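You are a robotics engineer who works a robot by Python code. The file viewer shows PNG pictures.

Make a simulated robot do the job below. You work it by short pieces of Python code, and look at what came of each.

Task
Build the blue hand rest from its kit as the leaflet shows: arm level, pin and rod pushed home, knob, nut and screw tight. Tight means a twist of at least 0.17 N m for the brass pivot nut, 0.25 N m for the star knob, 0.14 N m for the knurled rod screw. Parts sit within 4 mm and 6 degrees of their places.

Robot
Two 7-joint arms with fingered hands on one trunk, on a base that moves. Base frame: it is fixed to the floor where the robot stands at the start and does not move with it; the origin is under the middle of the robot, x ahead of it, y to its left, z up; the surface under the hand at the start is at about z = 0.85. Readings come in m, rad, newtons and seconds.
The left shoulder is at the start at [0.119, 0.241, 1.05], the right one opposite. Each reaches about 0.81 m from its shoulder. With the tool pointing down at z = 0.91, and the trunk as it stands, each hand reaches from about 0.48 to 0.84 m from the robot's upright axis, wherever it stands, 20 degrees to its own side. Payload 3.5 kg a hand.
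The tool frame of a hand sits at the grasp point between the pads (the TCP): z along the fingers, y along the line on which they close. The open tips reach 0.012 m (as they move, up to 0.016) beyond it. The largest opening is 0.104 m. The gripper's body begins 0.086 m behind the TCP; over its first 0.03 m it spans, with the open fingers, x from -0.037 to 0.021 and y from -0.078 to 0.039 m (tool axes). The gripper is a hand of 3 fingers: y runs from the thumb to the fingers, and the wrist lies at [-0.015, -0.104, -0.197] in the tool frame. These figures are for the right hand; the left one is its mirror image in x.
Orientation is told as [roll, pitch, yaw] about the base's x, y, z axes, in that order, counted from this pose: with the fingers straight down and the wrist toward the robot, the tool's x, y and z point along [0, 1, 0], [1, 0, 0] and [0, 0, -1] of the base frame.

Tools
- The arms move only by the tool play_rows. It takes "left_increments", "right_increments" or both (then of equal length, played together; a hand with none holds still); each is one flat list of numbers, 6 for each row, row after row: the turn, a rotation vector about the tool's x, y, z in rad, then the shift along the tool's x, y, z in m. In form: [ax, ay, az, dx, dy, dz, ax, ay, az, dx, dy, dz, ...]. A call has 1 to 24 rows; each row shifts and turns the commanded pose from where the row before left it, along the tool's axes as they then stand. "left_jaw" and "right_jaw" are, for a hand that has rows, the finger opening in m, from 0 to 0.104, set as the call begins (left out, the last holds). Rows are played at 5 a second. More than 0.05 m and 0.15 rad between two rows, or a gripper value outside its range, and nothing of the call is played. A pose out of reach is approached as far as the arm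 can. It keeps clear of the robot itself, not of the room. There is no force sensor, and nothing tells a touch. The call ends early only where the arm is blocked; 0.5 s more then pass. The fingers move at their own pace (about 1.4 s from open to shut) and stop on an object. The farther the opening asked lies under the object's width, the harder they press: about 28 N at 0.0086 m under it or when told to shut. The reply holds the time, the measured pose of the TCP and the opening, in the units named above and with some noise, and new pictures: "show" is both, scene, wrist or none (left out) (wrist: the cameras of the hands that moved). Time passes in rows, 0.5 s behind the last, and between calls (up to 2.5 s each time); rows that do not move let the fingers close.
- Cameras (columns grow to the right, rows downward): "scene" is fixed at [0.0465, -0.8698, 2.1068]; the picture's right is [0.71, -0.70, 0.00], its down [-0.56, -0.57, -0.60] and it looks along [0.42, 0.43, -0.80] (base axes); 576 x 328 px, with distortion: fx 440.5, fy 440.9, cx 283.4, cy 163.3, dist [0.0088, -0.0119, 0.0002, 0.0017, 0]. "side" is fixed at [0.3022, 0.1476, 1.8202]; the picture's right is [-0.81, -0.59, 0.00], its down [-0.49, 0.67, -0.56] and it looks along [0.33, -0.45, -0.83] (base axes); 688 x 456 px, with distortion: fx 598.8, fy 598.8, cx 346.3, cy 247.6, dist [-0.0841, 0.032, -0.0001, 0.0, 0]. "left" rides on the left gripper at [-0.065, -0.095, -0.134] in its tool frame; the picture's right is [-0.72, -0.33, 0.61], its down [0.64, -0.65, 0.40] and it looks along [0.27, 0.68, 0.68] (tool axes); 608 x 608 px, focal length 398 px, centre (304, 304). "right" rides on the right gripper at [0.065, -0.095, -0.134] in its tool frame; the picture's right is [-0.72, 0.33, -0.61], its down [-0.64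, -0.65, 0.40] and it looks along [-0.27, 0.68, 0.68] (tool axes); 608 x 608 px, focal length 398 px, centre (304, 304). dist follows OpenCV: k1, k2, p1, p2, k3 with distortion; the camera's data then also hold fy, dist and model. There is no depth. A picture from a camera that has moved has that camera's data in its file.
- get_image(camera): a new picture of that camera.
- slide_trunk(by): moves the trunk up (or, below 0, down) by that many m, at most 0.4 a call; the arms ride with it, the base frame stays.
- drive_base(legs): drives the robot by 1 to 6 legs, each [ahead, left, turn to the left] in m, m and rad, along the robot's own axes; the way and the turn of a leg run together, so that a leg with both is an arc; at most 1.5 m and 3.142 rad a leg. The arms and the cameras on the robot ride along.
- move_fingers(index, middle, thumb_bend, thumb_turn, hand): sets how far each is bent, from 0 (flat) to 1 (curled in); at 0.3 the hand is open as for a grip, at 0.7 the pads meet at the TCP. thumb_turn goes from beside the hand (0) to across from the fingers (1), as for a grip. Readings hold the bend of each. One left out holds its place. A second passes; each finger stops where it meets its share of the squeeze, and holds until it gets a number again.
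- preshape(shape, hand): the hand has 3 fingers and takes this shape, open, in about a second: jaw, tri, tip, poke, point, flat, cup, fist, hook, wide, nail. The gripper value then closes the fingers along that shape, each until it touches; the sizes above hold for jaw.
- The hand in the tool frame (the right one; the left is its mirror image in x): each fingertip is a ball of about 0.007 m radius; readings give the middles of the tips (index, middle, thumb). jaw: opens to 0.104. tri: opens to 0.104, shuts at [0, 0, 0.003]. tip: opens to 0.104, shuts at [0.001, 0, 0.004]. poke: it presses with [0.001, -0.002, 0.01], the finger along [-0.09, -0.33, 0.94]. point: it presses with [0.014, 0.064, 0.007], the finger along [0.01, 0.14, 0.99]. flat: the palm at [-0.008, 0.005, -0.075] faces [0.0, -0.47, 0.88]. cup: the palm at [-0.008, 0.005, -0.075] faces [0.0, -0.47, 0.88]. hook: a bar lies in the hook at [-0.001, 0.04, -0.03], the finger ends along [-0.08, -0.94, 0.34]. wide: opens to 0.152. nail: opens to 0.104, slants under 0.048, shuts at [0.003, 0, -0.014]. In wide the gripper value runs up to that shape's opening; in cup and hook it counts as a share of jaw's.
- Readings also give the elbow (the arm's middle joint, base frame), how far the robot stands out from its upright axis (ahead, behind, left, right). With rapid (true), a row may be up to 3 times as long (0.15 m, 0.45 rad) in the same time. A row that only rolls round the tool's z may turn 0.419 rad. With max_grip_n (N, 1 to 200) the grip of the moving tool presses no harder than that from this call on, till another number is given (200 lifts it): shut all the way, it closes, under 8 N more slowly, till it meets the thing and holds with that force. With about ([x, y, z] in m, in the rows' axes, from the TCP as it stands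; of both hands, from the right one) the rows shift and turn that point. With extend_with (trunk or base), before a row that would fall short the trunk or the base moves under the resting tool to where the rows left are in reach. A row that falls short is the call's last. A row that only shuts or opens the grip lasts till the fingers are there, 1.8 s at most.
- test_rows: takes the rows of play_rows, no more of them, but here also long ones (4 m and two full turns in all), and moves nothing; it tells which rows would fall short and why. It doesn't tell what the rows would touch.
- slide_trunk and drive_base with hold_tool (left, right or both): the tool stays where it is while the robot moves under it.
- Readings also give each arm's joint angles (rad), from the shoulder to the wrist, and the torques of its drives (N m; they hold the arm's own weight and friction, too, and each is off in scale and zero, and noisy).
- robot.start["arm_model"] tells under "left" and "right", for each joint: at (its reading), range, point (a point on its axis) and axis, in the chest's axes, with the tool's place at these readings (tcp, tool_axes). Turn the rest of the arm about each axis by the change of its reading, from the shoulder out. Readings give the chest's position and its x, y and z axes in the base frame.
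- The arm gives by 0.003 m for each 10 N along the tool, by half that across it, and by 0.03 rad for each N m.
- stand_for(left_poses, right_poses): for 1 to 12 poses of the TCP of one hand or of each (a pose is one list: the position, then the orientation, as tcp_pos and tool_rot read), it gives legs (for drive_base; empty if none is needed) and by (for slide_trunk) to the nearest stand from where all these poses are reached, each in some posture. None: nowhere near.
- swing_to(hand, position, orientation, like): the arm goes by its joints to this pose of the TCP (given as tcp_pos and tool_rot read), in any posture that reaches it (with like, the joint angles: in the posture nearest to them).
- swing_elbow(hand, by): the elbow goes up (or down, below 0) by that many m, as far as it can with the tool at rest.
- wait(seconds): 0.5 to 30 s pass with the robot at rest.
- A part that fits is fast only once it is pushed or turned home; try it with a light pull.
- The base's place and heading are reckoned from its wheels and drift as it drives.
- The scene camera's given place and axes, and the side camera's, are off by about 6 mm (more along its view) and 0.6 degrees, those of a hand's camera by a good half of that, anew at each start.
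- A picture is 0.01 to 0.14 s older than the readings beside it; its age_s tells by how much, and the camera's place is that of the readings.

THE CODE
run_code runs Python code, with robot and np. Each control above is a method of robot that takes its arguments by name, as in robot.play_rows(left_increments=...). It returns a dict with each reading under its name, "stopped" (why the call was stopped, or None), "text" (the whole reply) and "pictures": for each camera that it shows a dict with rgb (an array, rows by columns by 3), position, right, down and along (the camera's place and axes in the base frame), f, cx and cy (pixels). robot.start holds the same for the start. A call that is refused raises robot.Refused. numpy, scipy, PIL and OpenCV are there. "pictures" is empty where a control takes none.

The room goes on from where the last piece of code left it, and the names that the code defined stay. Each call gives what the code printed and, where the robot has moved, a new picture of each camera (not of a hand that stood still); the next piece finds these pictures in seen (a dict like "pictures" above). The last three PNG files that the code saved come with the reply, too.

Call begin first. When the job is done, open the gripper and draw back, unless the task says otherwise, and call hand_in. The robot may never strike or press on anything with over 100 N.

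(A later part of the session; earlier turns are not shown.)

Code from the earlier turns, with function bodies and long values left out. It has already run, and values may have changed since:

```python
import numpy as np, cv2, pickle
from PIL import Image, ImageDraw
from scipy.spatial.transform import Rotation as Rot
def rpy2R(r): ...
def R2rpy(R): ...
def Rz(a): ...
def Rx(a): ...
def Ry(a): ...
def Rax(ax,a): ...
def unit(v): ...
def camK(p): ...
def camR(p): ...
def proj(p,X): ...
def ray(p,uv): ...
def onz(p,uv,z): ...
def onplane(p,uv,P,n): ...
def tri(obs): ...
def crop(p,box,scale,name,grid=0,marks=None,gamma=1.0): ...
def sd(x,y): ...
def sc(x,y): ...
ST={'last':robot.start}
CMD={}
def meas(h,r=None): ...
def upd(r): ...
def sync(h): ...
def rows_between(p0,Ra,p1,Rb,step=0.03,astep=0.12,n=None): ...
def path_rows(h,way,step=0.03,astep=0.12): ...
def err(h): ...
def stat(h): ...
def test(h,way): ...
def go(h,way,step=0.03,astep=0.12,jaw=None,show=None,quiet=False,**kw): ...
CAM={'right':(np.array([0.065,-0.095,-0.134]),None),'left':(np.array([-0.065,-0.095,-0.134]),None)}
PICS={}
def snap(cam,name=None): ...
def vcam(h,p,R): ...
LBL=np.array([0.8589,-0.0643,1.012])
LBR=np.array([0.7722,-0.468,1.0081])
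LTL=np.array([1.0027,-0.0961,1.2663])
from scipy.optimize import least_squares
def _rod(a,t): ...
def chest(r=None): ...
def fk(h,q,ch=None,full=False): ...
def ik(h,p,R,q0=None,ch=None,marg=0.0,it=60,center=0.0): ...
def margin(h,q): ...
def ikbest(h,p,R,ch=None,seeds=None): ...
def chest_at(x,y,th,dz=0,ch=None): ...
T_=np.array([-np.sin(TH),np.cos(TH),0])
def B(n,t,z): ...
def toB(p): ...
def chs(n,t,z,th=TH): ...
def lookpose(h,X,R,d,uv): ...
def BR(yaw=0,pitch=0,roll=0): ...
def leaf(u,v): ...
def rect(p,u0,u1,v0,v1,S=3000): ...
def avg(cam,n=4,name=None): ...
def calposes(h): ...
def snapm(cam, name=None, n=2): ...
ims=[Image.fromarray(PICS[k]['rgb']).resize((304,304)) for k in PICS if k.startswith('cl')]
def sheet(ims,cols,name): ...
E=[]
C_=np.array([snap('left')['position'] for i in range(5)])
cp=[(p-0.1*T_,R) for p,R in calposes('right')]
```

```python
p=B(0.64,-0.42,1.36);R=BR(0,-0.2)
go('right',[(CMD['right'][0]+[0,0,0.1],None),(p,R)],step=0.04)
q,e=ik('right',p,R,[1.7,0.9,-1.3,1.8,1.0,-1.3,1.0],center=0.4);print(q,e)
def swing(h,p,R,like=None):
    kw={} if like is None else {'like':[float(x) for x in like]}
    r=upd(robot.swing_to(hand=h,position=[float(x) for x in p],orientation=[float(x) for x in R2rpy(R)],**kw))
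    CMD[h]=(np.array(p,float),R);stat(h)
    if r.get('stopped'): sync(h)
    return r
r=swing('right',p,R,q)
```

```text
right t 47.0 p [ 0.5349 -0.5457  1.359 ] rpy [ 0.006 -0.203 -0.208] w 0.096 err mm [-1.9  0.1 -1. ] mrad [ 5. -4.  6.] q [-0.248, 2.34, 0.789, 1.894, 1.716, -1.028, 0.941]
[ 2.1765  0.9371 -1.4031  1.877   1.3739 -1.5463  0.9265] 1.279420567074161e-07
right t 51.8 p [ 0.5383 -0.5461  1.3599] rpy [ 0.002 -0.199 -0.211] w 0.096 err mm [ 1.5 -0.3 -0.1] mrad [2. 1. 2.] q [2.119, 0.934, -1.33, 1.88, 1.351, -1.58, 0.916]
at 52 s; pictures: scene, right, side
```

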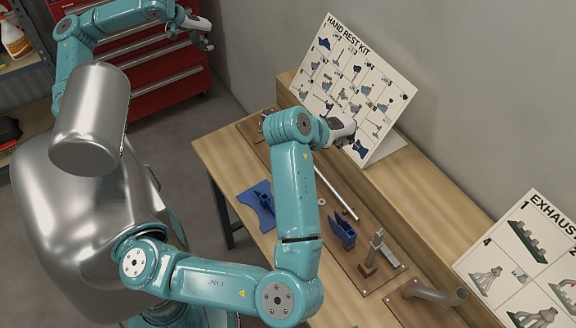

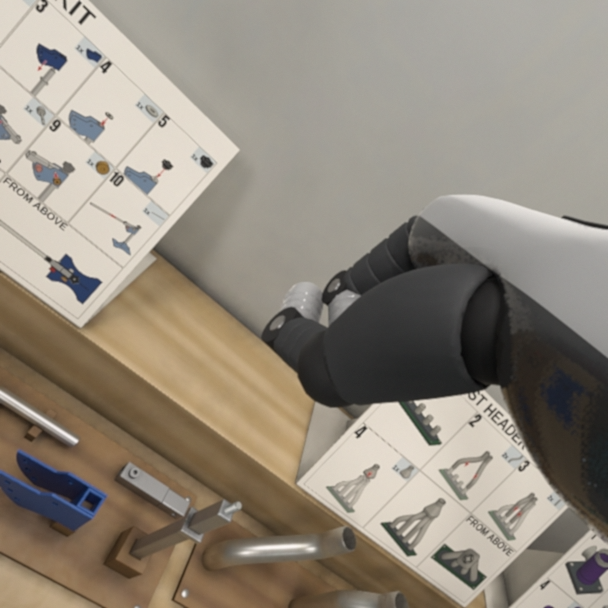

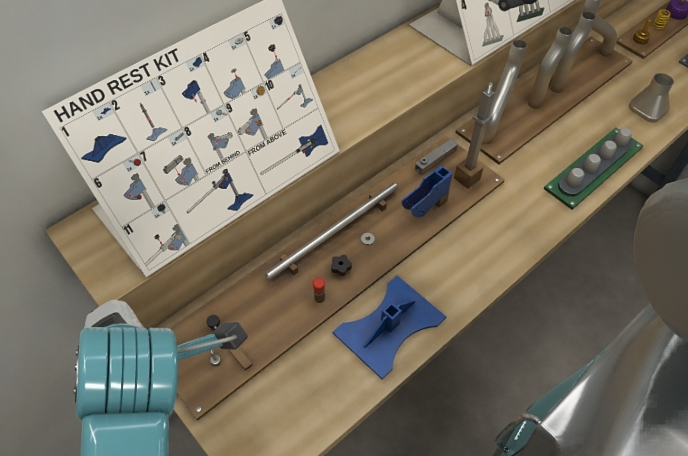

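```python
h5=r'''
def armballs(h,q,ch=None):
    p,R,pts,axs=fk(h,q,ch,True);sg=1 if h=='right' else -1;out=[]
    for s in np.linspace(0,1,5): out.append((pts[1]+(pts[3]-pts[1])*s,0.07,'upper'))
    for s in np.linspace(0,1,7): out.append((pts[3]+(pts[5]-pts[3])*s,0.06,'fore'))
    out.append((pts[6],0.05,'wrist'))
    for s,r in[(0.25,0.045),(0.45,0.04)]: out.append((pts[6]+(p-pts[6])*s,r,'palm'))
    out.append((p+R@CAM[h][0],0.03,'cam'))
    return out
def segd(X,a,b):
    d=b-a;s=np.clip((X-a)@d/(d@d),0,1);return np.linalg.norm(X-a-s*d)
OBS={'post':(B(0.713,-0.525,0.87),B(0.713,-0.525,1.125),0.015),'pipe':(B(0.76,-0.64,0.87),B(0.76,-0.72,1.08),0.03)}
def clear(h,q,ch=None):
    best=(9,'')
    for X,r,nm in armballs(h,q,ch):
        n,t,z=toB(X);c=[]
        c.append((np.hypot(max(0.49-n,0),max(z-0.87,0))-r,'bench'))
        c.append((np.hypot(max(0.835-n,0),max(z-1.0,0))-r,'shelf'))
        if -0.33<t<0.15 and z<1.32: c.append(((0.853-n)*0.866+(z-1.01)*0.5-r,'leaf'))
        for k,(a,b,rr) in OBS.items(): c.append((segd(X,a,b)-r-rr,k))
        d,k=min(c)
        if d<best[0]: best=(d,nm+'-'+k)
    return best
def plan(h,way,q0=None,center=0.2,verbose=True):
    p,R=CMD[h];q=np.array(ST['last'][h+'_joint angles']) if q0 is None else q0;res=[]
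    for P,Q in way:
        P=p if P is None else np.array(P);Q=R if Q is None else Q
        rv=Rot.from_matrix(R.T@Q).as_rotvec();n=max(1,int(np.ceil(max(np.linalg.norm(P-p)/0.05,np.linalg.norm(rv)/0.2))))
        w=(9,'');mm=9;em=0
        for s in np.linspace(0,1,n+1)[1:]:
            q,e=ik(h,p+(P-p)*s,R@Rot.from_rotvec(rv*s).as_matrix(),q,center=center,it=35)
            w=min(w,clear(h,q));mm=min(mm,margin(h,q));em=max(em,e)
        res.append((w,mm,em));p,R=P,Q
        if verbose: print(' plan',toB(P).round(3),'clear %.3f %s margin %.2f err %.4f'%(w[0],w[1],mm,em),q.round(2))
    return res
'''
open('h5.py','w').write(h5);exec(h5)
plan('right',[cp[i] for i in [0,1,2,7,5,4,8]]);
```

```text
plan [ 0.703 -0.273  1.225] clear 0.249 palm-post margin 0.50 err 0.0000 [ 1.89  0.56 -1.56  1.86  0.94 -1.42  1.35]
 plan [ 0.787 -0.262  1.286] clear 0.264 palm-post margin 0.50 err 0.0000 [ 1.98  0.1  -1.54  0.97  1.14 -1.45  0.27]
 plan [ 0.76  -0.259  1.241] clear 0.235 palm-leaf margin 0.43 err 0.0000 [ 1.98  0.13 -1.67  1.19  1.09 -1.57  1.02]
 plan [ 0.747 -0.272  1.258] clear 0.274 upper-post margin 0.50 err 0.0000 [ 1.97  0.31 -1.52  1.16  1.39 -1.47  0.86]
 plan [ 0.765 -0.312  1.152] clear 0.124 palm-post margin 0.68 err 0.0000 [ 1.37  0.79 -1.22  1.7   0.93 -0.77  0.94]
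 plan [ 0.731 -0.22   1.126] clear 0.147 wrist-post margin 0.52 err 0.0000 [ 1.01  0.35 -0.99  1.9   0.06 -1.48  1.7 ]
 plan [ 0.764 -0.274  1.187] clear 0.176 upper-post margin 0.51 err 0.0000 [ 1.42  0.47 -1.26  1.81  0.28 -1.44  1.05]
at 52 s; pictures: none, as the robot has not moved
```

```python
PICS['cr5b']=PICS['cr5']
for i in [0,1,2,7,5,4,8]:
    p,R=cp[i]
    t=test('right',[(p,R)])
    if 'every row' not in t: print(i,t);continue
    r=go('right',[(p,R)],step=0.04,astep=0.14)
    snapm('right','cr%d'%i)
sheet([Image.fromarray(PICS[k]['rgb']).resize((304,304)) for k in PICS if k.startswith('cr')],4,'a.png')
for k in PICS:
    if k[:2] in('cl','cr'):
        P=PICS[k];p,R=P['tool'];print(k,R.T@(P['position']-p),Rot.from_matrix(CAM[P['cam']][1].T@R.T@camR(P).T).as_rotvec())
```

```text
right t 53.5 p [ 0.6289 -0.4128  1.2217] rpy [-0.001 -0.253 -0.216] w 0.096 err mm [-0.7  2.7 -3.5] mrad [ 1.  7. -3.] q [1.868, 0.55, -1.536, 1.868, 0.929, -1.442, 1.351]
right t 55.5 p [ 0.7139 -0.422   1.2853] rpy [-0.528  0.051  0.198] w 0.096 err mm [ 0.1  0.8 -0.6] mrad [4. 4. 5.] q [2.0, 0.103, -1.585, 0.986, 1.176, -1.428, 0.283]
right t 57.3 p [ 0.6878 -0.4133  1.2406] rpy [-0.321 -0.114 -0.31 ] w 0.096 err mm [-0.7  0.7 -0.7] mrad [-0. -4. -1.] q [1.95, 0.14, -1.634, 1.204, 1.051, -1.595, 1.023]
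right t 58.9 p [ 0.6718 -0.4225  1.2572] rpy [ 0.001  0.099 -0.213] w 0.096 err mm [-0.6  1.1 -0.6] mrad [ 1. -1. -0.] q [1.902, 0.312, -1.436, 1.185, 1.307, -1.513, 0.862]
right t 60.8 p [ 0.6832 -0.4687  1.1529] rpy [ 0.375 -0.357 -0.062] w 0.096 err mm [ 1.3 -2.2  0.9] mrad [ 2. -2.  4.] q [1.452, 0.813, -1.37, 1.688, 0.939, -0.682, 0.998]
right t 62.8 p [ 0.6695 -0.3704  1.1264] rpy [ 0.633 -0.291 -0.74 ] w 0.096 err mm [ 1.4 -1.1  0.8] mrad [-1.  1. -2.] q [1.225, 0.456, -1.278, 1.892, 0.182, -1.445, 1.957]
right t 65.1 p [ 0.6896 -0.4302  1.1869] rpy [-0.223 -0.531 -0.054] w 0.096 err mm [ 0.8 -0.8  0.3] mrad [-3.  1.  4.] q [1.573, 0.504, -1.477, 1.805, 0.361, -1.374, 1.204]
cl0 [-0.0658 -0.0945 -0.1343] [ 0.0026  0.0004 -0.0003]
cl1 [-0.0646 -0.0932 -0.1343] [-0.0007 -0.0016 -0.0009]
cl2 [-0.0667 -0.0955 -0.1349] [-0.0005 -0.003  -0.0015]
cl7 [-0.0655 -0.0936 -0.1349] [ 0.0005  0.0007 -0.0011]
cl5 [-0.0632 -0.0942 -0.1348] [ 0.0024 -0.0006  0.0006]
cl4 [-0.0654 -0.0942 -0.1331] [ 0.0021 -0.0015 -0.0002]
cl8 [-0.0658 -0.0939 -0.1342] [-0.0015 -0.0021  0.0008]
cr5 [ 0.0654 -0.0918 -0.1346] [ 0.0012  0.0011 -0.0012]
cr5b [ 0.0631 -0.0947 -0.1351] [ 0.0005  0.0016 -0.0029]
cr0 [ 0.0646 -0.0955 -0.1357] [-0.      0.0042 -0.    ]
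cr1 [ 0.0628 -0.0957 -0.1344] [ 0.0029  0.0003 -0.0023]
cr2 [ 0.0632 -0.093  -0.1348] [ 0.0012  0.0011 -0.0002]
cr7 [ 0.0628 -0.0948 -0.1351] [ 0.0013 -0.0008 -0.0016]
cr4 [ 0.0663 -0.0937 -0.1343] [ 0.002  -0.0002 -0.0011]
cr8 [ 0.0649 -0.0956 -0.1338] [ 0.0021  0.0035 -0.0025]
at 66 s; pictures: scene, right, side, a.png
```

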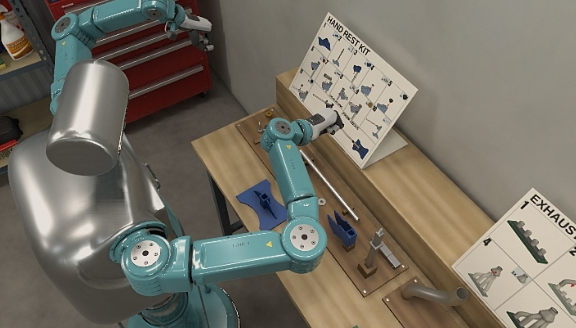

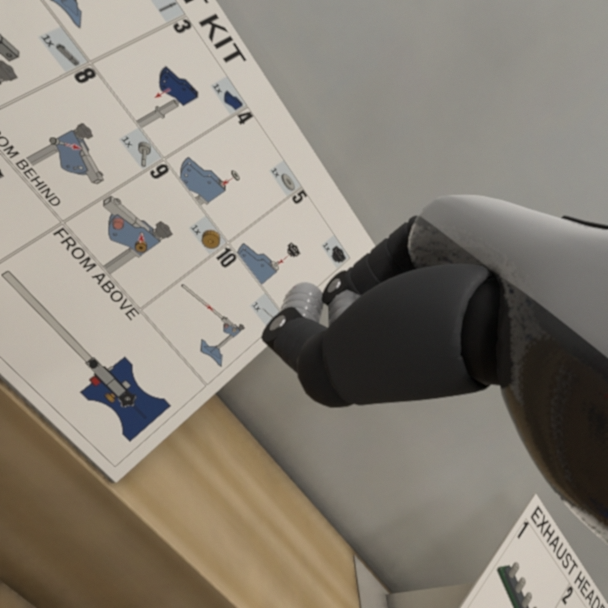

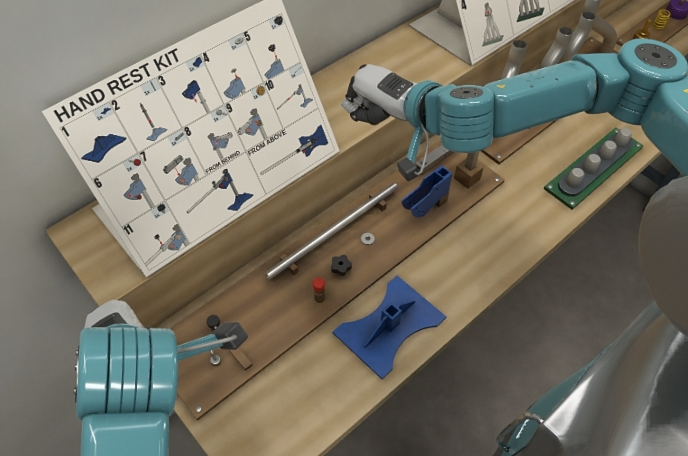

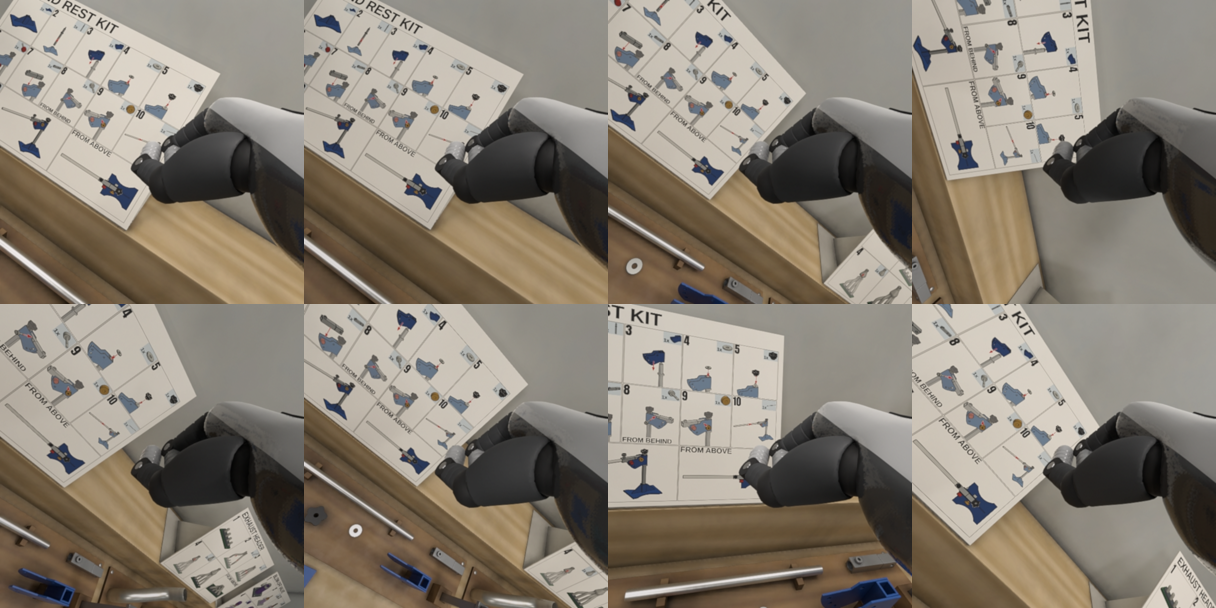

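```python
def handmask(P):
    m=np.full((608,608),255,np.uint8)
    poly=np.array([[0,200],[180,185],[300,270],[360,320],[350,370],[290,425],[120,410],[0,570]])
    if P['cam']=='right': poly=np.c_[608-poly[:,0],poly[:,1]]
    cv2.fillPoly(m,[poly.astype(np.int32)],0);return m
keys=[k for k in PICS if k[:2] in('cl','cr') or k.startswith('leaf')]
S=2000;u0,u1,v0,v1=-0.05,1.1,-0.05,1.05
W=int((u1-u0)*0.413*S);H=int((v1-v0)*0.293*S)
RE={}
for k in keys:
    P=PICS[k];src=proj(P,[leaf(u0,v1),leaf(u1,v1),leaf(u1,v0),leaf(u0,v0)]).astype(np.float32)
    Hm=cv2.getPerspectiveTransform(np.float32([[0,0],[W,0],[W,H],[0,H]]),src)
    g=cv2.warpPerspective(cv2.cvtColor(np.asarray(P['rgb'],np.uint8),cv2.COLOR_RGB2GRAY),Hm,(W,H),flags=cv2.INTER_CUBIC|cv2.WARP_INVERSE_MAP)
    m=cv2.warpPerspective(handmask(P),Hm,(W,H),flags=cv2.INTER_NEAREST|cv2.WARP_INVERSE_MAP)
    RE[k]=(g,cv2.erode(m,np.ones((41,41),np.uint8)),Hm)
# tracks by template matching in the rectified pictures
tracks=[]
taken=np.zeros((H,W),np.uint8)
for ref in ['cl5','cl4','cr5','cr4','cl0','leaf1']:
    g,m,Hm=RE[ref]
    c=cv2.goodFeaturesToTrack(g,150,0.05,25,mask=((m>0)&(taken==0)).astype(np.uint8),blockSize=9)
    if c is None: continue
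    for x,y in c.reshape(-1,2).astype(int):
        if not(45<x<W-45 and 45<y<H-45): continue
        if x<70 or x>W-70 : pass
        T=g[y-14:y+15,x-14:x+15];tr={}
        for k in keys:
            g2,m2,H2=RE[k]
            if m2[y,x]==0: continue
            r_=cv2.matchTemplate(g2[y-40:y+41,x-40:x+41],T,cv2.TM_CCOEFF_NORMED);_,mx,_,(i,j)=cv2.minMaxLoc(r_)
            if mx<0.88 or i in(0,52) or j in(0,52): continue
            dx=0.5*(r_[j,i-1]-r_[j,i+1])/(r_[j,i-1]-2*mx+r_[j,i+1]);dy=0.5*(r_[j-1,i]-r_[j+1,i])/(r_[j-1,i]-2*mx+r_[j+1,i])
            q_=H2@np.array([x+i-26+dx,y+j-26+dy,1]);tr[k]=q_[:2]/q_[2]
        if len(tr)>=4:
            tracks.append(((x,y),tr));cv2.circle(taken,(int(x),int(y)),22,255,-1)
print(len(tracks),{k:sum(k in t for _,t in tracks) for k in keys})
```

```text
189 {'leaf1': 81, 'leaf2': 65, 'leaf3': 94, 'leaf4': 95, 'leaf5': 84, 'leaf6': 53, 'leaf7': 69, 'cl0': 140, 'cl1': 125, 'cl2': 120, 'cl7': 124, 'cl5': 145, 'cl4': 136, 'cl8': 120, 'cr5': 146, 'cr5b': 146, 'cr0': 121, 'cr1': 106, 'cr2': 75, 'cr7': 111, 'cr4': 104, 'cr8': 94}
at 66 s; pictures: none, as the robot has not moved
```

```python
from scipy.sparse import lil_matrix
eu=unit(LBR-LBL);ev=unit((LTL-LBL)-((LTL-LBL)@eu)*eu);en=np.cross(eu,ev)
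X0=np.array([leaf(u0+(u1-u0)*x/W,v1-(v1-v0)*y/H) for (x,y),_ in tracks]);UV0=np.c_[(X0-LBL)@eu,(X0-LBL)@ev]
ob=[(i,keys.index(k),uv) for i,(_,t) in enumerate(tracks) for k,uv in t.items()]
oi=np.array([o[0] for o in ob]);ok=np.array([o[1] for o in ob]);ouv=np.array([o[2] for o in ob])
nk=len(keys);hk=np.array([0 if PICS[k]['cam']=='left' else 1 for k in keys])
Pk=np.array([PICS[k]['position'] for k in keys]);Rk=np.array([camR(PICS[k]).T for k in keys])
def unpack(x): return x[:12].reshape(2,6),x[12:15],x[15:21].reshape(2,3),x[21:21+6*nk].reshape(nk,6),x[21+6*nk:].reshape(-1,2)
def res(x,sp=0.0005,sa=0.001):
    he,pl,intr,dk,UV=unpack(x)
    X=LBL+UV[:,:1]*eu+UV[:,1:]*ev+(pl[0]+pl[1]*UV[:,:1]+pl[2]*UV[:,1:])*en
    Rc=Rk@Rot.from_rotvec(he[hk,3:]+dk[:,3:]).as_matrix();Pc=Pk+np.einsum('kij,kj->ki',Rk,he[hk,:3]+dk[:,:3])
    Xc=np.einsum('nji,nj->ni',Rc[ok],X[oi]-Pc[ok]);I=intr[hk[ok]]
    uv=Xc[:,:2]/Xc[:,2:]*(398.2+I[:,:1])+303.5+I[:,1:]
    return np.r_[((uv-ouv)/0.2).ravel(),(dk[:,:3]/sp).ravel(),(dk[:,3:]/sa).ravel(),(intr/[2,1,1]).ravel()]
x0=np.r_[np.zeros(21+6*nk),UV0.ravel()]
sol=least_squares(res,x0,loss='soft_l1',x_scale='jac',max_nfev=25)
he,pl,intr,dk,UV=unpack(sol.x);rr=res(sol.x)[:2*len(ob)]*0.2
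print('med px',np.median(np.abs(rr)));print(he*1000);print(pl,intr);print((dk*1000).round(2))
```

```text
med px 0.03652309633692141
[[-0.2885  0.3218 -0.0991 -1.679  -2.423  -3.4745]
 [-0.2673  1.1145 -0.3883 -3.1022 -1.6586 -0.7375]]
[-0.0038  0.0117  0.0016] [[ 0.2097  0.1241 -0.0526]
 [ 0.1056  0.0433 -0.1759]]
[[ 0.65 -0.52  0.68  0.03  0.46  0.58]
 [ 0.37 -0.67 -0.89 -0.26  0.46 -1.14]
 [ 0.23  1.15 -0.86  0.59 -1.37  0.48]
 [-1.37  0.71 -0.17  0.91  0.76  0.06]
 [-1.58  1.44 -0.64 -0.68 -0.26 -0.1 ]
 [-2.35  0.42  0.27  0.1  -1.35  0.27]
 [-1.54 -1.29 -1.22  2.02  0.82 -1.09]
 [ 0.33  0.51  0.72 -0.89 -0.82  0.36]
 [-0.1   0.37  0.05  0.17  1.53 -1.01]
 [-1.91  2.12  1.55  0.56  1.7   0.12]
 [ 1.53  2.3   0.83  0.11  0.48  0.13]
 [ 1.45 -2.05  0.48  0.47  0.72 -0.54]
 [-0.25 -0.63 -0.75  0.58 -2.07  0.09]
 [-2.17 -0.26  0.09  1.2  -0.22  0.47]
 [-0.76  0.3  -1.28  0.85 -0.53 -0.02]
 [-2.47 -1.8   0.    0.18 -0.91  0.08]
 [ 0.17  0.41  1.24  0.11 -0.71  0.19]
 [-0.84  1.36 -0.38  0.45  1.21 -0.47]
 [-0.16  3.73 -0.26  0.83  0.22 -0.61]
 [-2.02  2.67  0.23  0.76  0.02 -1.67]
 [ 1.74  0.62 -0.1  -1.11  0.83  0.71]
 [ 1.62 -0.26  0.93 -1.21  0.65  1.41]]
at 66 s; pictures: none, as the robot has not moved
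```

```python
sol=least_squares(lambda x:res(x,0.002,0.003),sol.x,loss='soft_l1',x_scale='jac',max_nfev=25)
he,pl,intr,dk,UV=unpack(sol.x)
Rc=Rk@Rot.from_rotvec(he[hk,3:]+dk[:,3:]).as_matrix();Pc=Pk+np.einsum('kij,kj->ki',Rk,he[hk,:3]+dk[:,:3])
kk=[i for i,k in enumerate(keys) if 'cmd' in PICS[k] and k!='cr5b']
def fitsrc(get,kk=kk,show=True):
    T=[get(PICS[keys[i]]) for i in kk]
    def f(x):
        out=[]
        for i,(p,R) in zip(kk,T):
            h=PICS[keys[i]]['cam'];o=7+6*hk[i];c=CAM[h][0]+x[o:o+3];M=CAM[h][1]@Rot.from_rotvec(x[o+3:o+6]).as_matrix()
            Wr=Rot.from_rotvec(x[3:6]).as_matrix();P_=LBL+(1+x[6])*Wr@(Pc[i]-LBL)+x[:3];Rt=Wr@Rc[i]@M.T
            out.append(np.r_[toB(P_-Rt@c-p),0.3*Rot.from_matrix(Rt@R.T).as_rotvec()])
        return np.ravel(out)
    s=least_squares(f,np.zeros(19));r=f(s.x).reshape(-1,6)/[1,1,1,.3,.3,.3]*1000
    print('rms',np.sqrt((r**2).mean(0)).round(2),'x',(s.x*1000).round(1))
    if show: print(r.round(1))
    return s.x
def frompic(P):
    c,M=CAM[P['cam']];R=camR(P).T@M.T;return P['position']-R@c,R
fitsrc(lambda P:P['tool'],show=False);fitsrc(frompic,show=False);fitsrc(lambda P:P['cmd']);fitsrc(lambda P:fk(P['cam'],P['q']));
```

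```text
rms [0.51 0.56 0.53 0.84 0.68 1.39] x [-2.   0.2 -0.2 -0.4  1.9 -0.6 -3.3  2.6  3.1  4.1  0.7 -1.1 -3.6  0.2 -0.5  4.1 -3.5  1.  -2.2]
rms [0.65 0.57 0.37 0.66 0.65 0.94] x [-0.1  0.4  0.4  0.7 -0.2 -0.1  1.   2.5  2.8  2.6  0.6 -2.1 -2.7 -1.8  0.6  3.3 -3.3 -0.2  0.6]
rms [0.64 0.93 0.98 2.26 1.78 2.1 ] x [ -1.5  -3.    1.8   0.8   1.2  -2.1 -14.8   2.    5.7   6.3   1.2  -2.2  -2.1   1.    2.    7.2  -3.7   0.9  -0.3]
[[-0.4  0.3  2.1  0.2 -1.1 -0.7]
 [ 0.3  1.1  0.2  1.1 -0.  -1.8]
 [-0.1 -0.5 -0.9 -1.   0.2  1.4]
 [ 0.4 -1.1 -0.  -3.7 -1.7  3.1]
 [ 0.2 -0.8 -1.2  3.7 -0.3 -2.4]
 [-0.6 -0.1  0.  -2.6 -1.3 -0.6]
 [ 0.5  0.6  0.4  2.5  0.3  3.2]
 [ 1.5 -1.1  0.1  2.4 -1.8  2.8]
 [-0.9  2.3 -2.4  1.   5.3 -1.1]
 [ 0.5  0.6  0.6  3.1 -1.3  2.5]
 [-0.8  0.3  0.4 -0.5 -1.  -0.9]
 [-0.7  0.  -0.2  0.2  0.5 -1.2]
 [-0.2 -1.3  0.7 -2.9  1.4 -3.6]
 [ 0.5 -0.3  0.1 -1.8  1.3  0.2]]
rms [0.63 0.84 1.9  1.12 1.55 1.  ] x [ 3.3  3.5  1.2  1.1 -0.  -1.   2.9  4.7  5.   6.4  0.3 -2.5 -1.7  1.5  1.8  4.5 -2.5  1.  -0.4]
[[-0.5 -0.6  0.4  0.7 -0.7 -0.7]
 [-0.8  0.8 -0.7  0.6  1.1  1. ]
 [ 0.5 -1.3  1.3 -0.  -2.2 -1.8]
 [ 1.  -0.2 -3.6  0.9  3.5  1. ]
 [-0.8  1.6  0.9 -0.5  0.  -0.7]
 [ 0.2  0.7 -0.3  1.9 -0.2  0.8]
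 [-0.5  0.   0.4 -2.5 -0.5  0.1]
 [ 0.2 -0.3  2.5 -1.3 -2.6  0.8]
 [-0.  -0.3 -3.2 -0.7  0.3  0. ]
 [ 1.3 -1.  -1.2  1.3  0.4 -0.8]
 [ 0.1  0.1 -1.5  0.8  2.5 -1.2]
 [-0.6  0.1  3.3  0.9 -1.2  0.8]
 [-0.3  1.4  0.  -0.2 -0.  -0.7]
 [ 0.3 -0.9  1.6  0.6 -0.4 -1.8]]
at 66 s; pictures: none, as the robot has not moved
```

```python
NOM={}
for h,sg in(('left',-1),('right',1)):
    L=[PICS[k] for k in keys if 'cmd' in PICS[k] and PICS[k]['cam']==h]
    cs=np.mean([P['tool'][1].T@(P['position']-P['tool'][0]) for P in L],0)
    Ms=Rot.from_matrix([P['tool'][1].T@camR(P).T for P in L]).mean().as_matrix()
    print(h,cs,Ms);NOM[h]=(cs,Ms)
Fm=np.diag([-1,1,1.]);Mavg=Rot.from_matrix([NOM['right'][1],Fm@NOM['left'][1]@np.diag([1,-1,1.])@np.diag([-1,-1,1.])]).mean().as_matrix()
cavg=np.array([0.0648,-0.0946,-0.1344])
NOM={'right':(cavg,Mavg),'left':(Fm@cavg,Fm@Mavg@np.diag([-1,1,1.]))}
print(NOM)
def fused(P):
    c,M=NOM[P['cam']];R1=camR(P).T@M.T;p2,R2=P['tool']
    R=Rot.from_matrix([R1,R2]).mean().as_matrix()
    return (P['position']-R@c+p2)/2,R
CAM=dict(NOM)
kk2=[i for i,k in enumerate(keys) if k!='leaf1' or True]
x=fitsrc(fused,kk2)
```

```text
left [-0.0653 -0.0941 -0.1344] [[-0.7198  0.6406  0.2676]
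 [-0.3267 -0.6527  0.6836]
 [ 0.6125  0.4046  0.6791]]
right [ 0.0641 -0.0944 -0.1347] [[-0.7188 -0.6412 -0.2687]
 [ 0.3261 -0.6523  0.6842]
 [-0.614   0.4042  0.678 ]]
{'right': (array([ 0.0648, -0.0946, -0.1344]), array([[-0.7193, -0.6409, -0.2682],
       [ 0.3264, -0.6525,  0.6839],
       [-0.6133,  0.4044,  0.6785]])), 'left': (array([-0.0648, -0.0946, -0.1344]), array([[-0.7193,  0.6409,  0.2682],
       [-0.3264, -0.6525,  0.6839],
       [ 0.6133,  0.4044,  0.6785]]))}
rms [0.38 0.38 0.44 0.62 0.56 0.87] x [-0.9  0.4 -0.5 -0.5  0.8  0.2 -0.   2.5  2.6  3.2  0.1 -0.8 -4.1 -1.5  0.5  3.6 -3.8  0.2 -1.1]
[[ 0.6 -0.5 -0.4  0.4  1.3  0.1]
 [-0.1  0.5 -0.  -0.4  0.5  1.3]
 [-0.4 -0.2  0.6  0.5  0.1  0.5]
 [ 0.4 -0.3 -0.2 -0.1 -0.3 -1.6]
 [-0.3  0.5 -0.7  0.5 -0.3  0. ]
 [-0.3 -0.4 -0.2  0.7 -1.   0.7]
 [-0.2  0.1  1.1 -1.5 -0.5 -0.4]
 [-0.3 -0.4 -0.9  0.5 -0.3  0.1]
 [ 0.5 -0.2  0.1 -0.9  0.6  0.7]
 [ 0.5  0.3  0.2 -0.7  0.7 -0.3]
 [-0.  -0.1 -0.4 -0.4  0.8 -0.7]
 [ 0.5  0.8  0.3 -0.5 -0.1 -0.9]
 [-0.1 -0.2  0.5  1.   0.2  1.3]
 [-0.5  0.4 -0.2  0.6 -0.7  0.6]
 [ 0.  -0.6  0.5  0.1 -0.5  0.6]
 [ 0.1  0.6  0.1 -0.6  0.7  0.6]
 [ 0.4  0.1  0.2  0.6 -0.3 -1. ]
 [-0.3  0.   0.4 -0.3 -0.3  0.9]
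 [-0.3 -0.1 -0.   0.4 -0.   0.1]
 [-0.6  0.2 -0.2  0.3  0.5  1.3]
 [ 0.1 -0.4 -0.3  0.5 -0.6 -0.7]
 [ 0.5 -0.  -0.3 -0.  -0.1 -1.7]]
at 66 s; pictures: none, as the robot has not moved
```

```python
CAM={h:(NOM[h][0]+x[o:o+3],NOM[h][1]@Rot.from_rotvec(x[o+3:o+6]).as_matrix()) for h,o in(('left',7),('right',13))}
LEAFX=LBL+UV[:,:1]*eu+UV[:,1:]*ev+(pl[0]+pl[1]*UV[:,:1]+pl[2]*UV[:,1:])*en
LEAFX=LBL+(LEAFX-LBL)@Rot.from_rotvec(x[3:6]).as_matrix().T+x[:3]
h6=r'''
def vcam(h,p,R):
    c,M=CAM[h];W=R@M
    return {'position':p+R@c,'right':W[:,0],'down':W[:,1],'along':W[:,2],'f':398.3,'cx':303.58,'cy':303.4,'cam':h}
def shot(h,name=None,n=2,wait=True):
    if wait: upd(robot.wait(seconds=0.5))
    P=avg(h,n);P['tool']=meas(h);p,R=fused(P)
    Q=vcam(h,p,R);Q.update(rgb=P['rgb'],tool=(p,R),cmd=CMD[h],read=ST['last'])
    if name: PICS[name]=Q
    return Q
def zoom(P,X,half,scale,name=None,marks=None,grid=10,gamma=1.0):
    if isinstance(P,str): P=PICS[P]
    u,v=proj(P,X) if len(X)==3 else X
    m=None if marks is None else proj(P,marks)
    return crop(P,(u-half,v-half,u+half,v+half),scale,name,grid=grid,marks=m,gamma=gamma)
'''
open('h6.py','w').write(h6);exec(h6)
pickle.dump({'CAM':CAM,'NOM':NOM},open('cal.pkl','wb'))
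views=[('b1',B(0.58,-0.167,0.9),BR(0,0.5),0.27,(200,230)),('b2',B(0.58,-0.167,0.9),BR(0.9,0.2),0.27,(200,230)),('b3',B(0.6,-0.167,0.9),BR(0,0),0.27,(200,230))]
way=[(lookpose('right',X,R,d,uv),R) for _,X,R,d,uv in views]
plan('right',way);
```

```text
plan [ 0.532 -0.24   1.001] clear 0.184 palm-bench margin 0.50 err 0.0000 [ 1.53  0.47 -1.69  1.9   1.28 -1.43  1.47]
 plan [ 0.59  -0.271  0.983] clear 0.162 fore-post margin 0.60 err 0.0000 [ 1.26  0.67 -1.43  1.87  1.13 -1.14  0.31]
 plan [ 0.51  -0.24   0.966] clear 0.141 palm-bench margin 0.24 err 0.0000 [ 1.12  0.5  -1.62  2.27  0.39 -1.74  1.68]
at 66 s; pictures: none, as the robot has not moved
```

```python
go('right',[(B(0.56,-0.26,1.12),BR(0,0.2))],step=0.04)
for (nm,*_),w in zip(views,way):
    go('right',[w],step=0.04);shot('right',nm)
for nm,f in zip(['b1','b2','b3'],'abc'): Image.fromarray(PICS[nm]['rgb']).resize((1216,1216),Image.BICUBIC).save(f+'.png')
```

```text
right t 67.5 p [ 0.4936 -0.3731  1.1193] rpy [ 0.004  0.197 -0.208] w 0.096 err mm [ 1.2 -0.6 -0.7] mrad [ 3. -4.  4.] q [1.513, 0.548, -1.304, 2.115, 1.127, -1.765, 1.454]
right t 68.8 p [ 0.4702 -0.3459  1.001 ] rpy [-0.002  0.499 -0.21 ] w 0.096 err mm [ 0.5  0.8 -0.3] mrad [-2. -1.  4.] q [1.293, 0.463, -1.422, 1.897, 1.133, -1.632, 1.382]
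right t 71.4 p [ 0.5198 -0.3914  0.9824] rpy [-0.004  0.202  0.688] w 0.096 err mm [ 0.5 -1.6 -0.3] mrad [-4. -1.  2.] q [1.279, 0.665, -1.459, 1.862, 1.134, -1.119, 0.314]
right t 73.9 p [ 0.4467 -0.3414  0.9676] rpy [ 0.004 -0.002 -0.213] w 0.096 err mm [-0.7  0.5  1.5] mrad [ 3. -3.  0.] q [0.995, 0.506, -1.501, 2.278, 0.323, -1.773, 1.578]
at 74 s; pictures: scene, right, side, a.png, b.png, c.png
```

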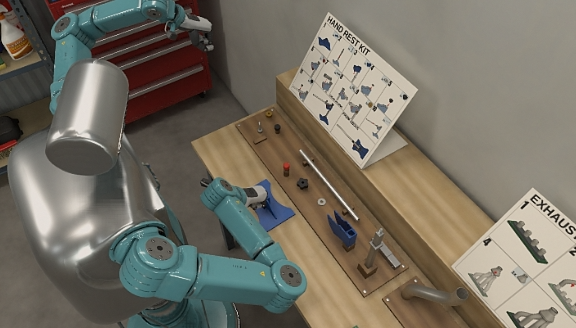

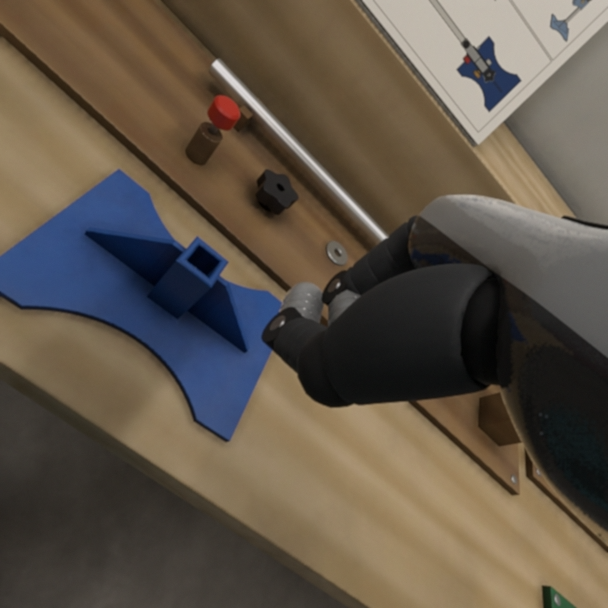

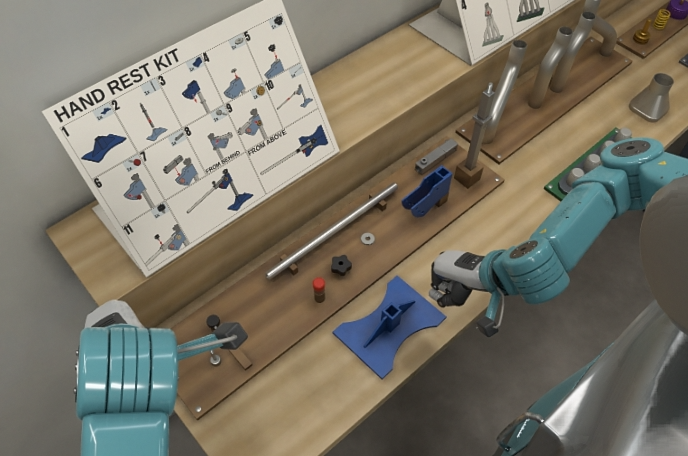

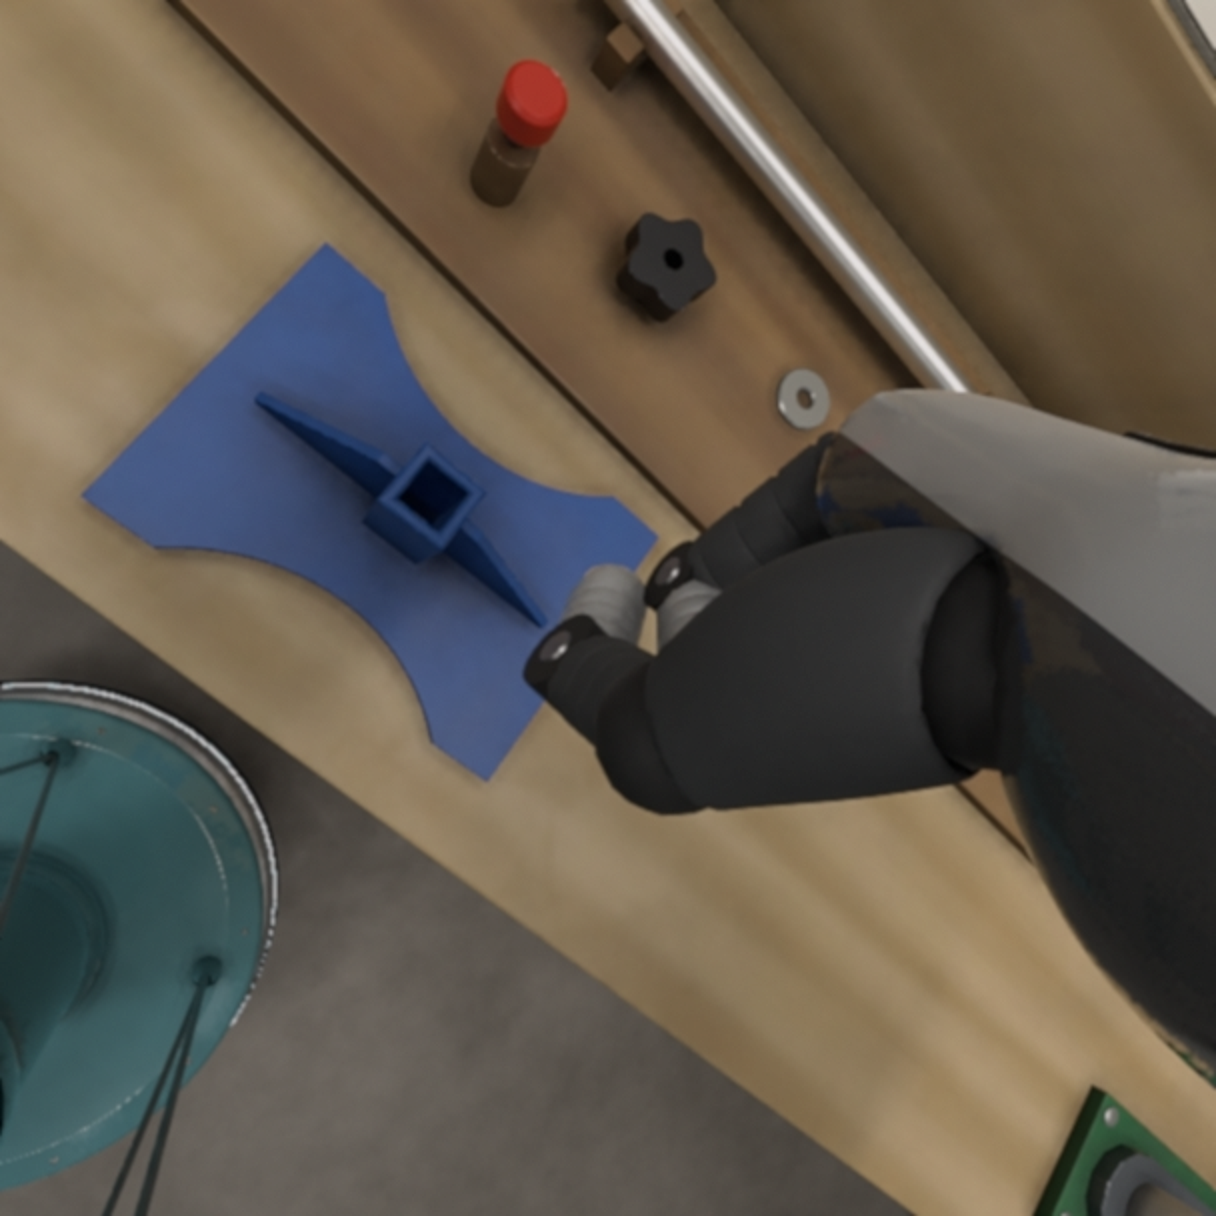

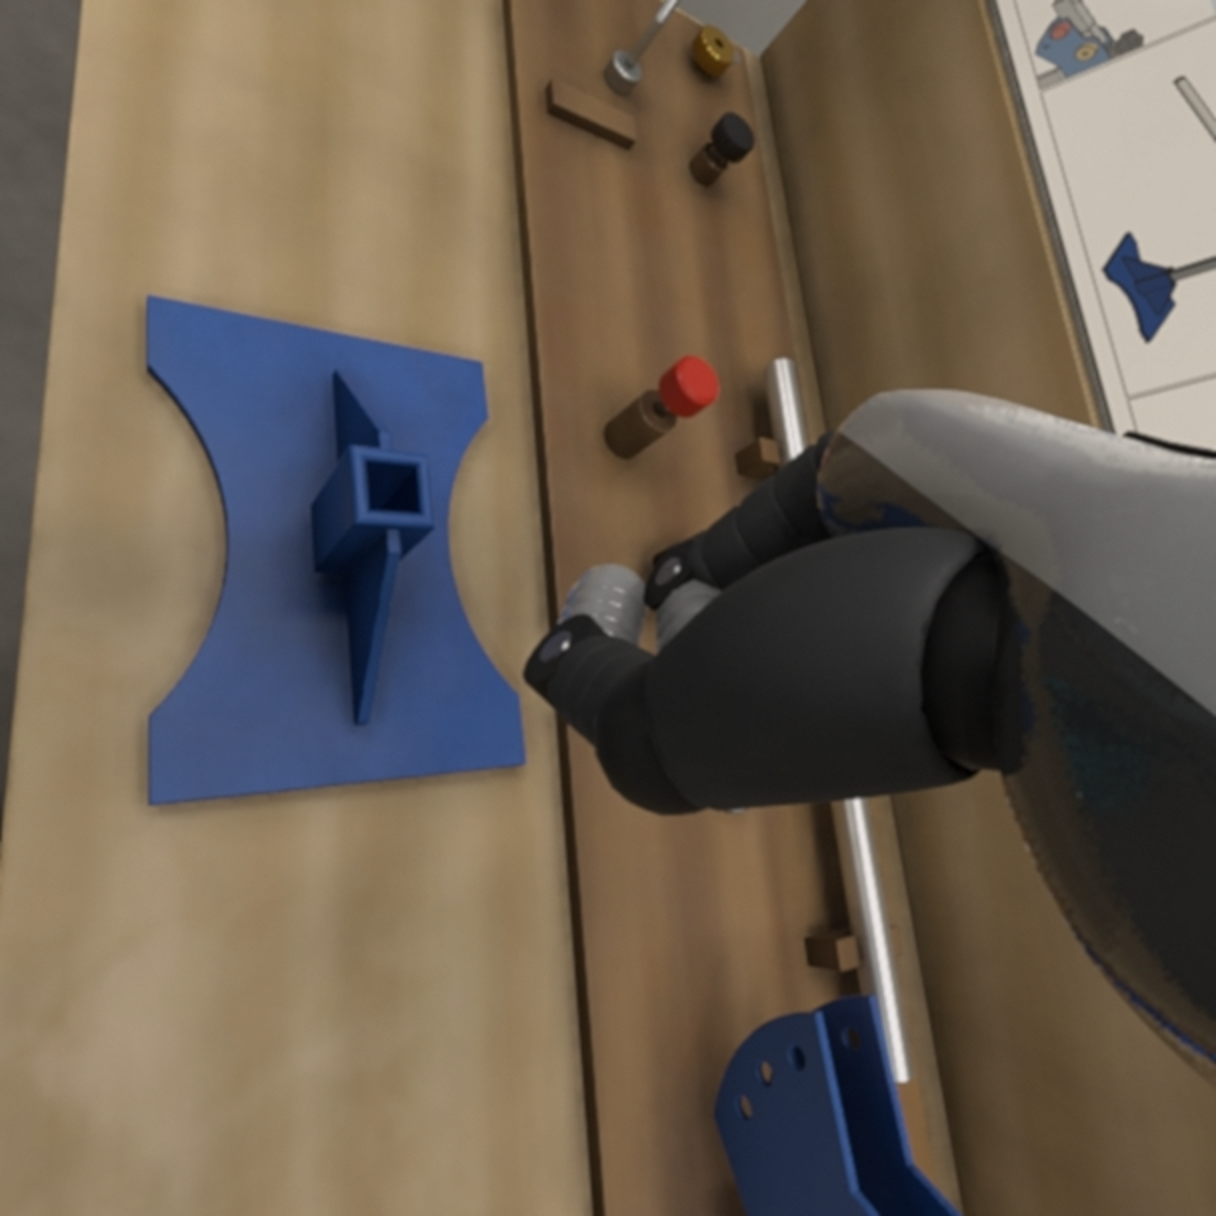

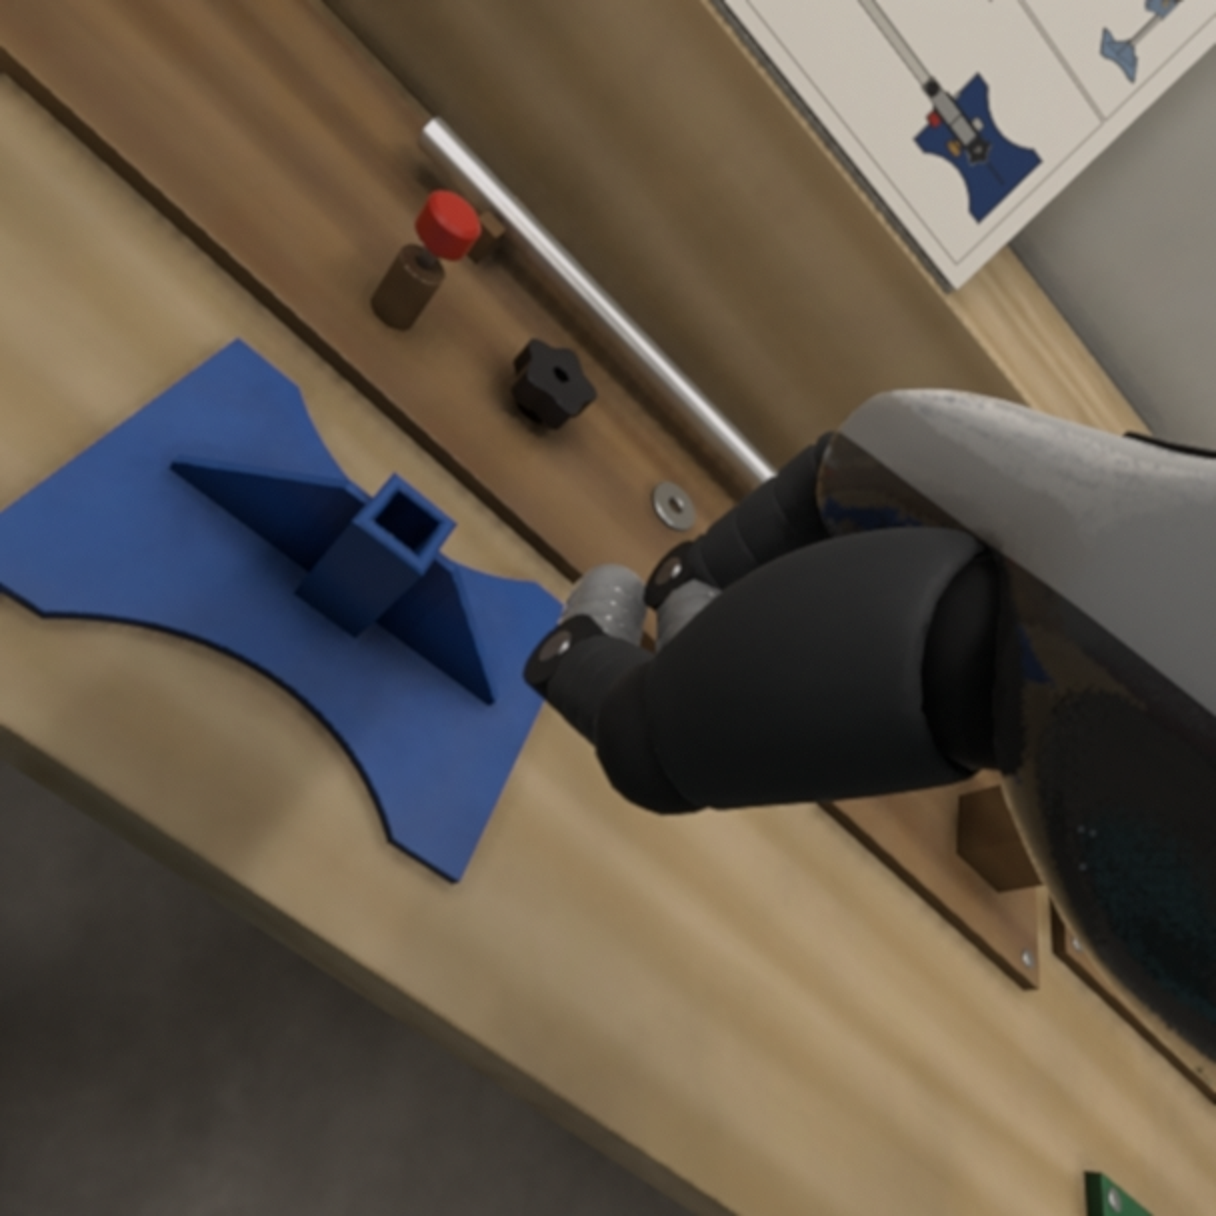

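```python
def T2(s=2,**kw):
    X,e=tri([(PICS[k],((u+.5)/s-.5,(v+.5)/s-.5)) for k,(u,v) in kw.items()]);print(toB(X).round(4),(e*1000).round(1));return X
T2(b1=(327,243),b2=(482,363),b3=(238,338));T2(b1=(82,495),b2=(147,295));T2(b1=(487,781),b2=(150,803),b3=(456,878));T2(b1=(657,537),b2=(525,763))
T2(b1=(428,443),b2=(428,456),b3=(395,474));T2(b1=(485,493),b2=(433,526),b3=(456,523));T2(b1=(442,547),b2=(354,523),b3=(421,573));T2(b1=(381,499),b2=(351,446),b3=(355,521))
print('knob');T2(b1=(673,259),b3=(561,374));print('washer');T2(b1=(806,398),b3=(676,505));print('pin');T2(b1=(535,92),b2=(695,380),b3=(455,215))
views=[('p1',B(0.713,-0.48,0.96),BR(0,-0.2),0.30,(200,230)),('p2',B(0.713,-0.5,1.06),BR(0,-0.3),0.26,(200,230)),('p3',B(0.713,-0.47,1.0),BR(-0.7,-0.1),0.30,(200,230)),('p4',B(0.73,-0.43,0.93),BR(0,0.4),0.33,(160,160))]
way=[(lookpose('right',X,R,d,uv),R) for _,X,R,d,uv in views]
plan('right',way);
```

```text
[ 0.6343 -0.0951  0.8562] [0.1 0.6 0.7]
[ 0.5106 -0.0995  0.8549] [0.3 0.3]
[ 0.5177 -0.2688  0.856 ] [0.5 0.6 1.1]
[ 0.6407 -0.2642  0.8554] [0.1 0.1]
[ 0.5875 -0.17    0.9081] [0.2 0.3 0.3]
[ 0.5878 -0.1936  0.9087] [0.1 0.5 0.6]
[ 0.5648 -0.1947  0.9069] [0.5 1.1 0.6]
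[ 0.5636 -0.1708  0.908 ] [0.5 0.6 0.3]
knob
[ 0.7169 -0.1909  0.8876] [0.1 0.1]
washer
[ 0.7349 -0.2768  0.8669] [0.1 0.1]
pin
[ 0.6982 -0.1215  0.9175] [0.5 1.3 0.9]
 plan [ 0.587 -0.554  1.024] clear 0.130 palm-post margin 0.10 err 0.0000 [ 0.77  1.55 -1.08  2.2   0.53 -0.73  1.14]
 plan [ 0.616 -0.572  1.091] clear 0.118 palm-post margin 0.32 err 0.0000 [ 0.81  1.6  -0.95  2.17  0.7  -0.7   1.02]
 plan [ 0.574 -0.45   1.076] clear 0.116 palm-post margin 0.14 err 0.0000 [ 1.53  0.98 -1.61  2.33  0.77 -1.86  1.97]
 plan [ 0.636 -0.558  1.069] clear 0.043 palm-post margin 0.26 err 0.0000 [ 1.5   1.1  -1.41  1.56  1.4  -1.39  0.46]
at 74 s; pictures: none, as the robot has not moved
```

```python
OBS['post']=(B(0.71,-0.538,0.86),B(0.71,-0.538,1.115),0.015)
views=[('p3',B(0.71,-0.48,0.99),BR(-0.6,-0.1),0.31,(200,230)),('p1',B(0.71,-0.50,0.95),BR(0,-0.2),0.28,(200,230)),('p2',B(0.71,-0.53,1.06),BR(0,-0.3),0.26,(200,230)),('p4',B(0.73,-0.46,0.93),BR(0,0.3),0.42,(180,200))]
way=[(lookpose('right',X,R,d,uv),R) for _,X,R,d,uv in views]
plan('right',way)
go('right',[(B(0.52,-0.3,1.08),BR(0,0))],step=0.04)
for (nm,*_),w in zip(views[:3],way):
    go('right',[w],step=0.04);shot('right',nm)
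for nm,f in zip(['p3','p1','p2'],'abc'): Image.fromarray(PICS[nm]['rgb']).resize((1216,1216),Image.BICUBIC).save(f+'.png')
```

```text
plan [ 0.564 -0.47   1.073] clear 0.158 palm-bench margin 0.08 err 0.0000 [ 1.53  1.11 -1.63  2.4   0.72 -1.74  1.86]
 plan [ 0.6   -0.573  1.003] clear 0.116 palm-post margin 0.13 err 0.0000 [ 0.9   1.52 -1.26  2.09  0.52 -0.64  1.13]
 plan [ 0.613 -0.602  1.091] clear 0.117 palm-post margin 0.40 err 0.0000 [ 0.91  1.66 -1.07  2.11  0.78 -0.59  0.93]
 plan [ 0.59  -0.57   1.148] clear 0.126 palm-post margin 0.45 err 0.0000 [ 1.41  1.28 -1.07  1.82  1.41 -1.56  0.5 ]
right t 75.7 p [ 0.4434 -0.4062  1.079 ] rpy [-0.002  0.002 -0.209] w 0.096 err mm [-1.4 -3.1 -1. ] mrad [-2.  2.  4.] q [1.218, 0.702, -1.25, 2.478, 0.735, -1.866, 1.503]
right t 77.4 p [ 0.4525 -0.5785  1.0736] rpy [ 0.    -0.097 -0.81 ] w 0.096 err mm [ 0.8 -0.4  0.6] mrad [2. 2. 3.] q [1.122, 1.082, -1.159, 2.403, 0.634, -1.866, 1.688]
right t 79.5 p [ 0.4651 -0.6859  1.0021] rpy [-0.002 -0.197 -0.208] w 0.096 err mm [-0.3  0.9 -0.5] mrad [-1.  3.  5.] q [0.894, 1.522, -1.251, 2.093, 0.529, -0.639, 1.112]
right t 81.1 p [ 0.4716 -0.7194  1.0908] rpy [ 0.    -0.302 -0.213] w 0.096 err mm [-0.  -1.2 -0.7] mrad [-0. -2. -0.] q [0.976, 1.662, -1.122, 2.115, 0.794, -0.593, 0.915]
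at 82 s; pictures: scene, right, side, a.png, b.png, c.png
```

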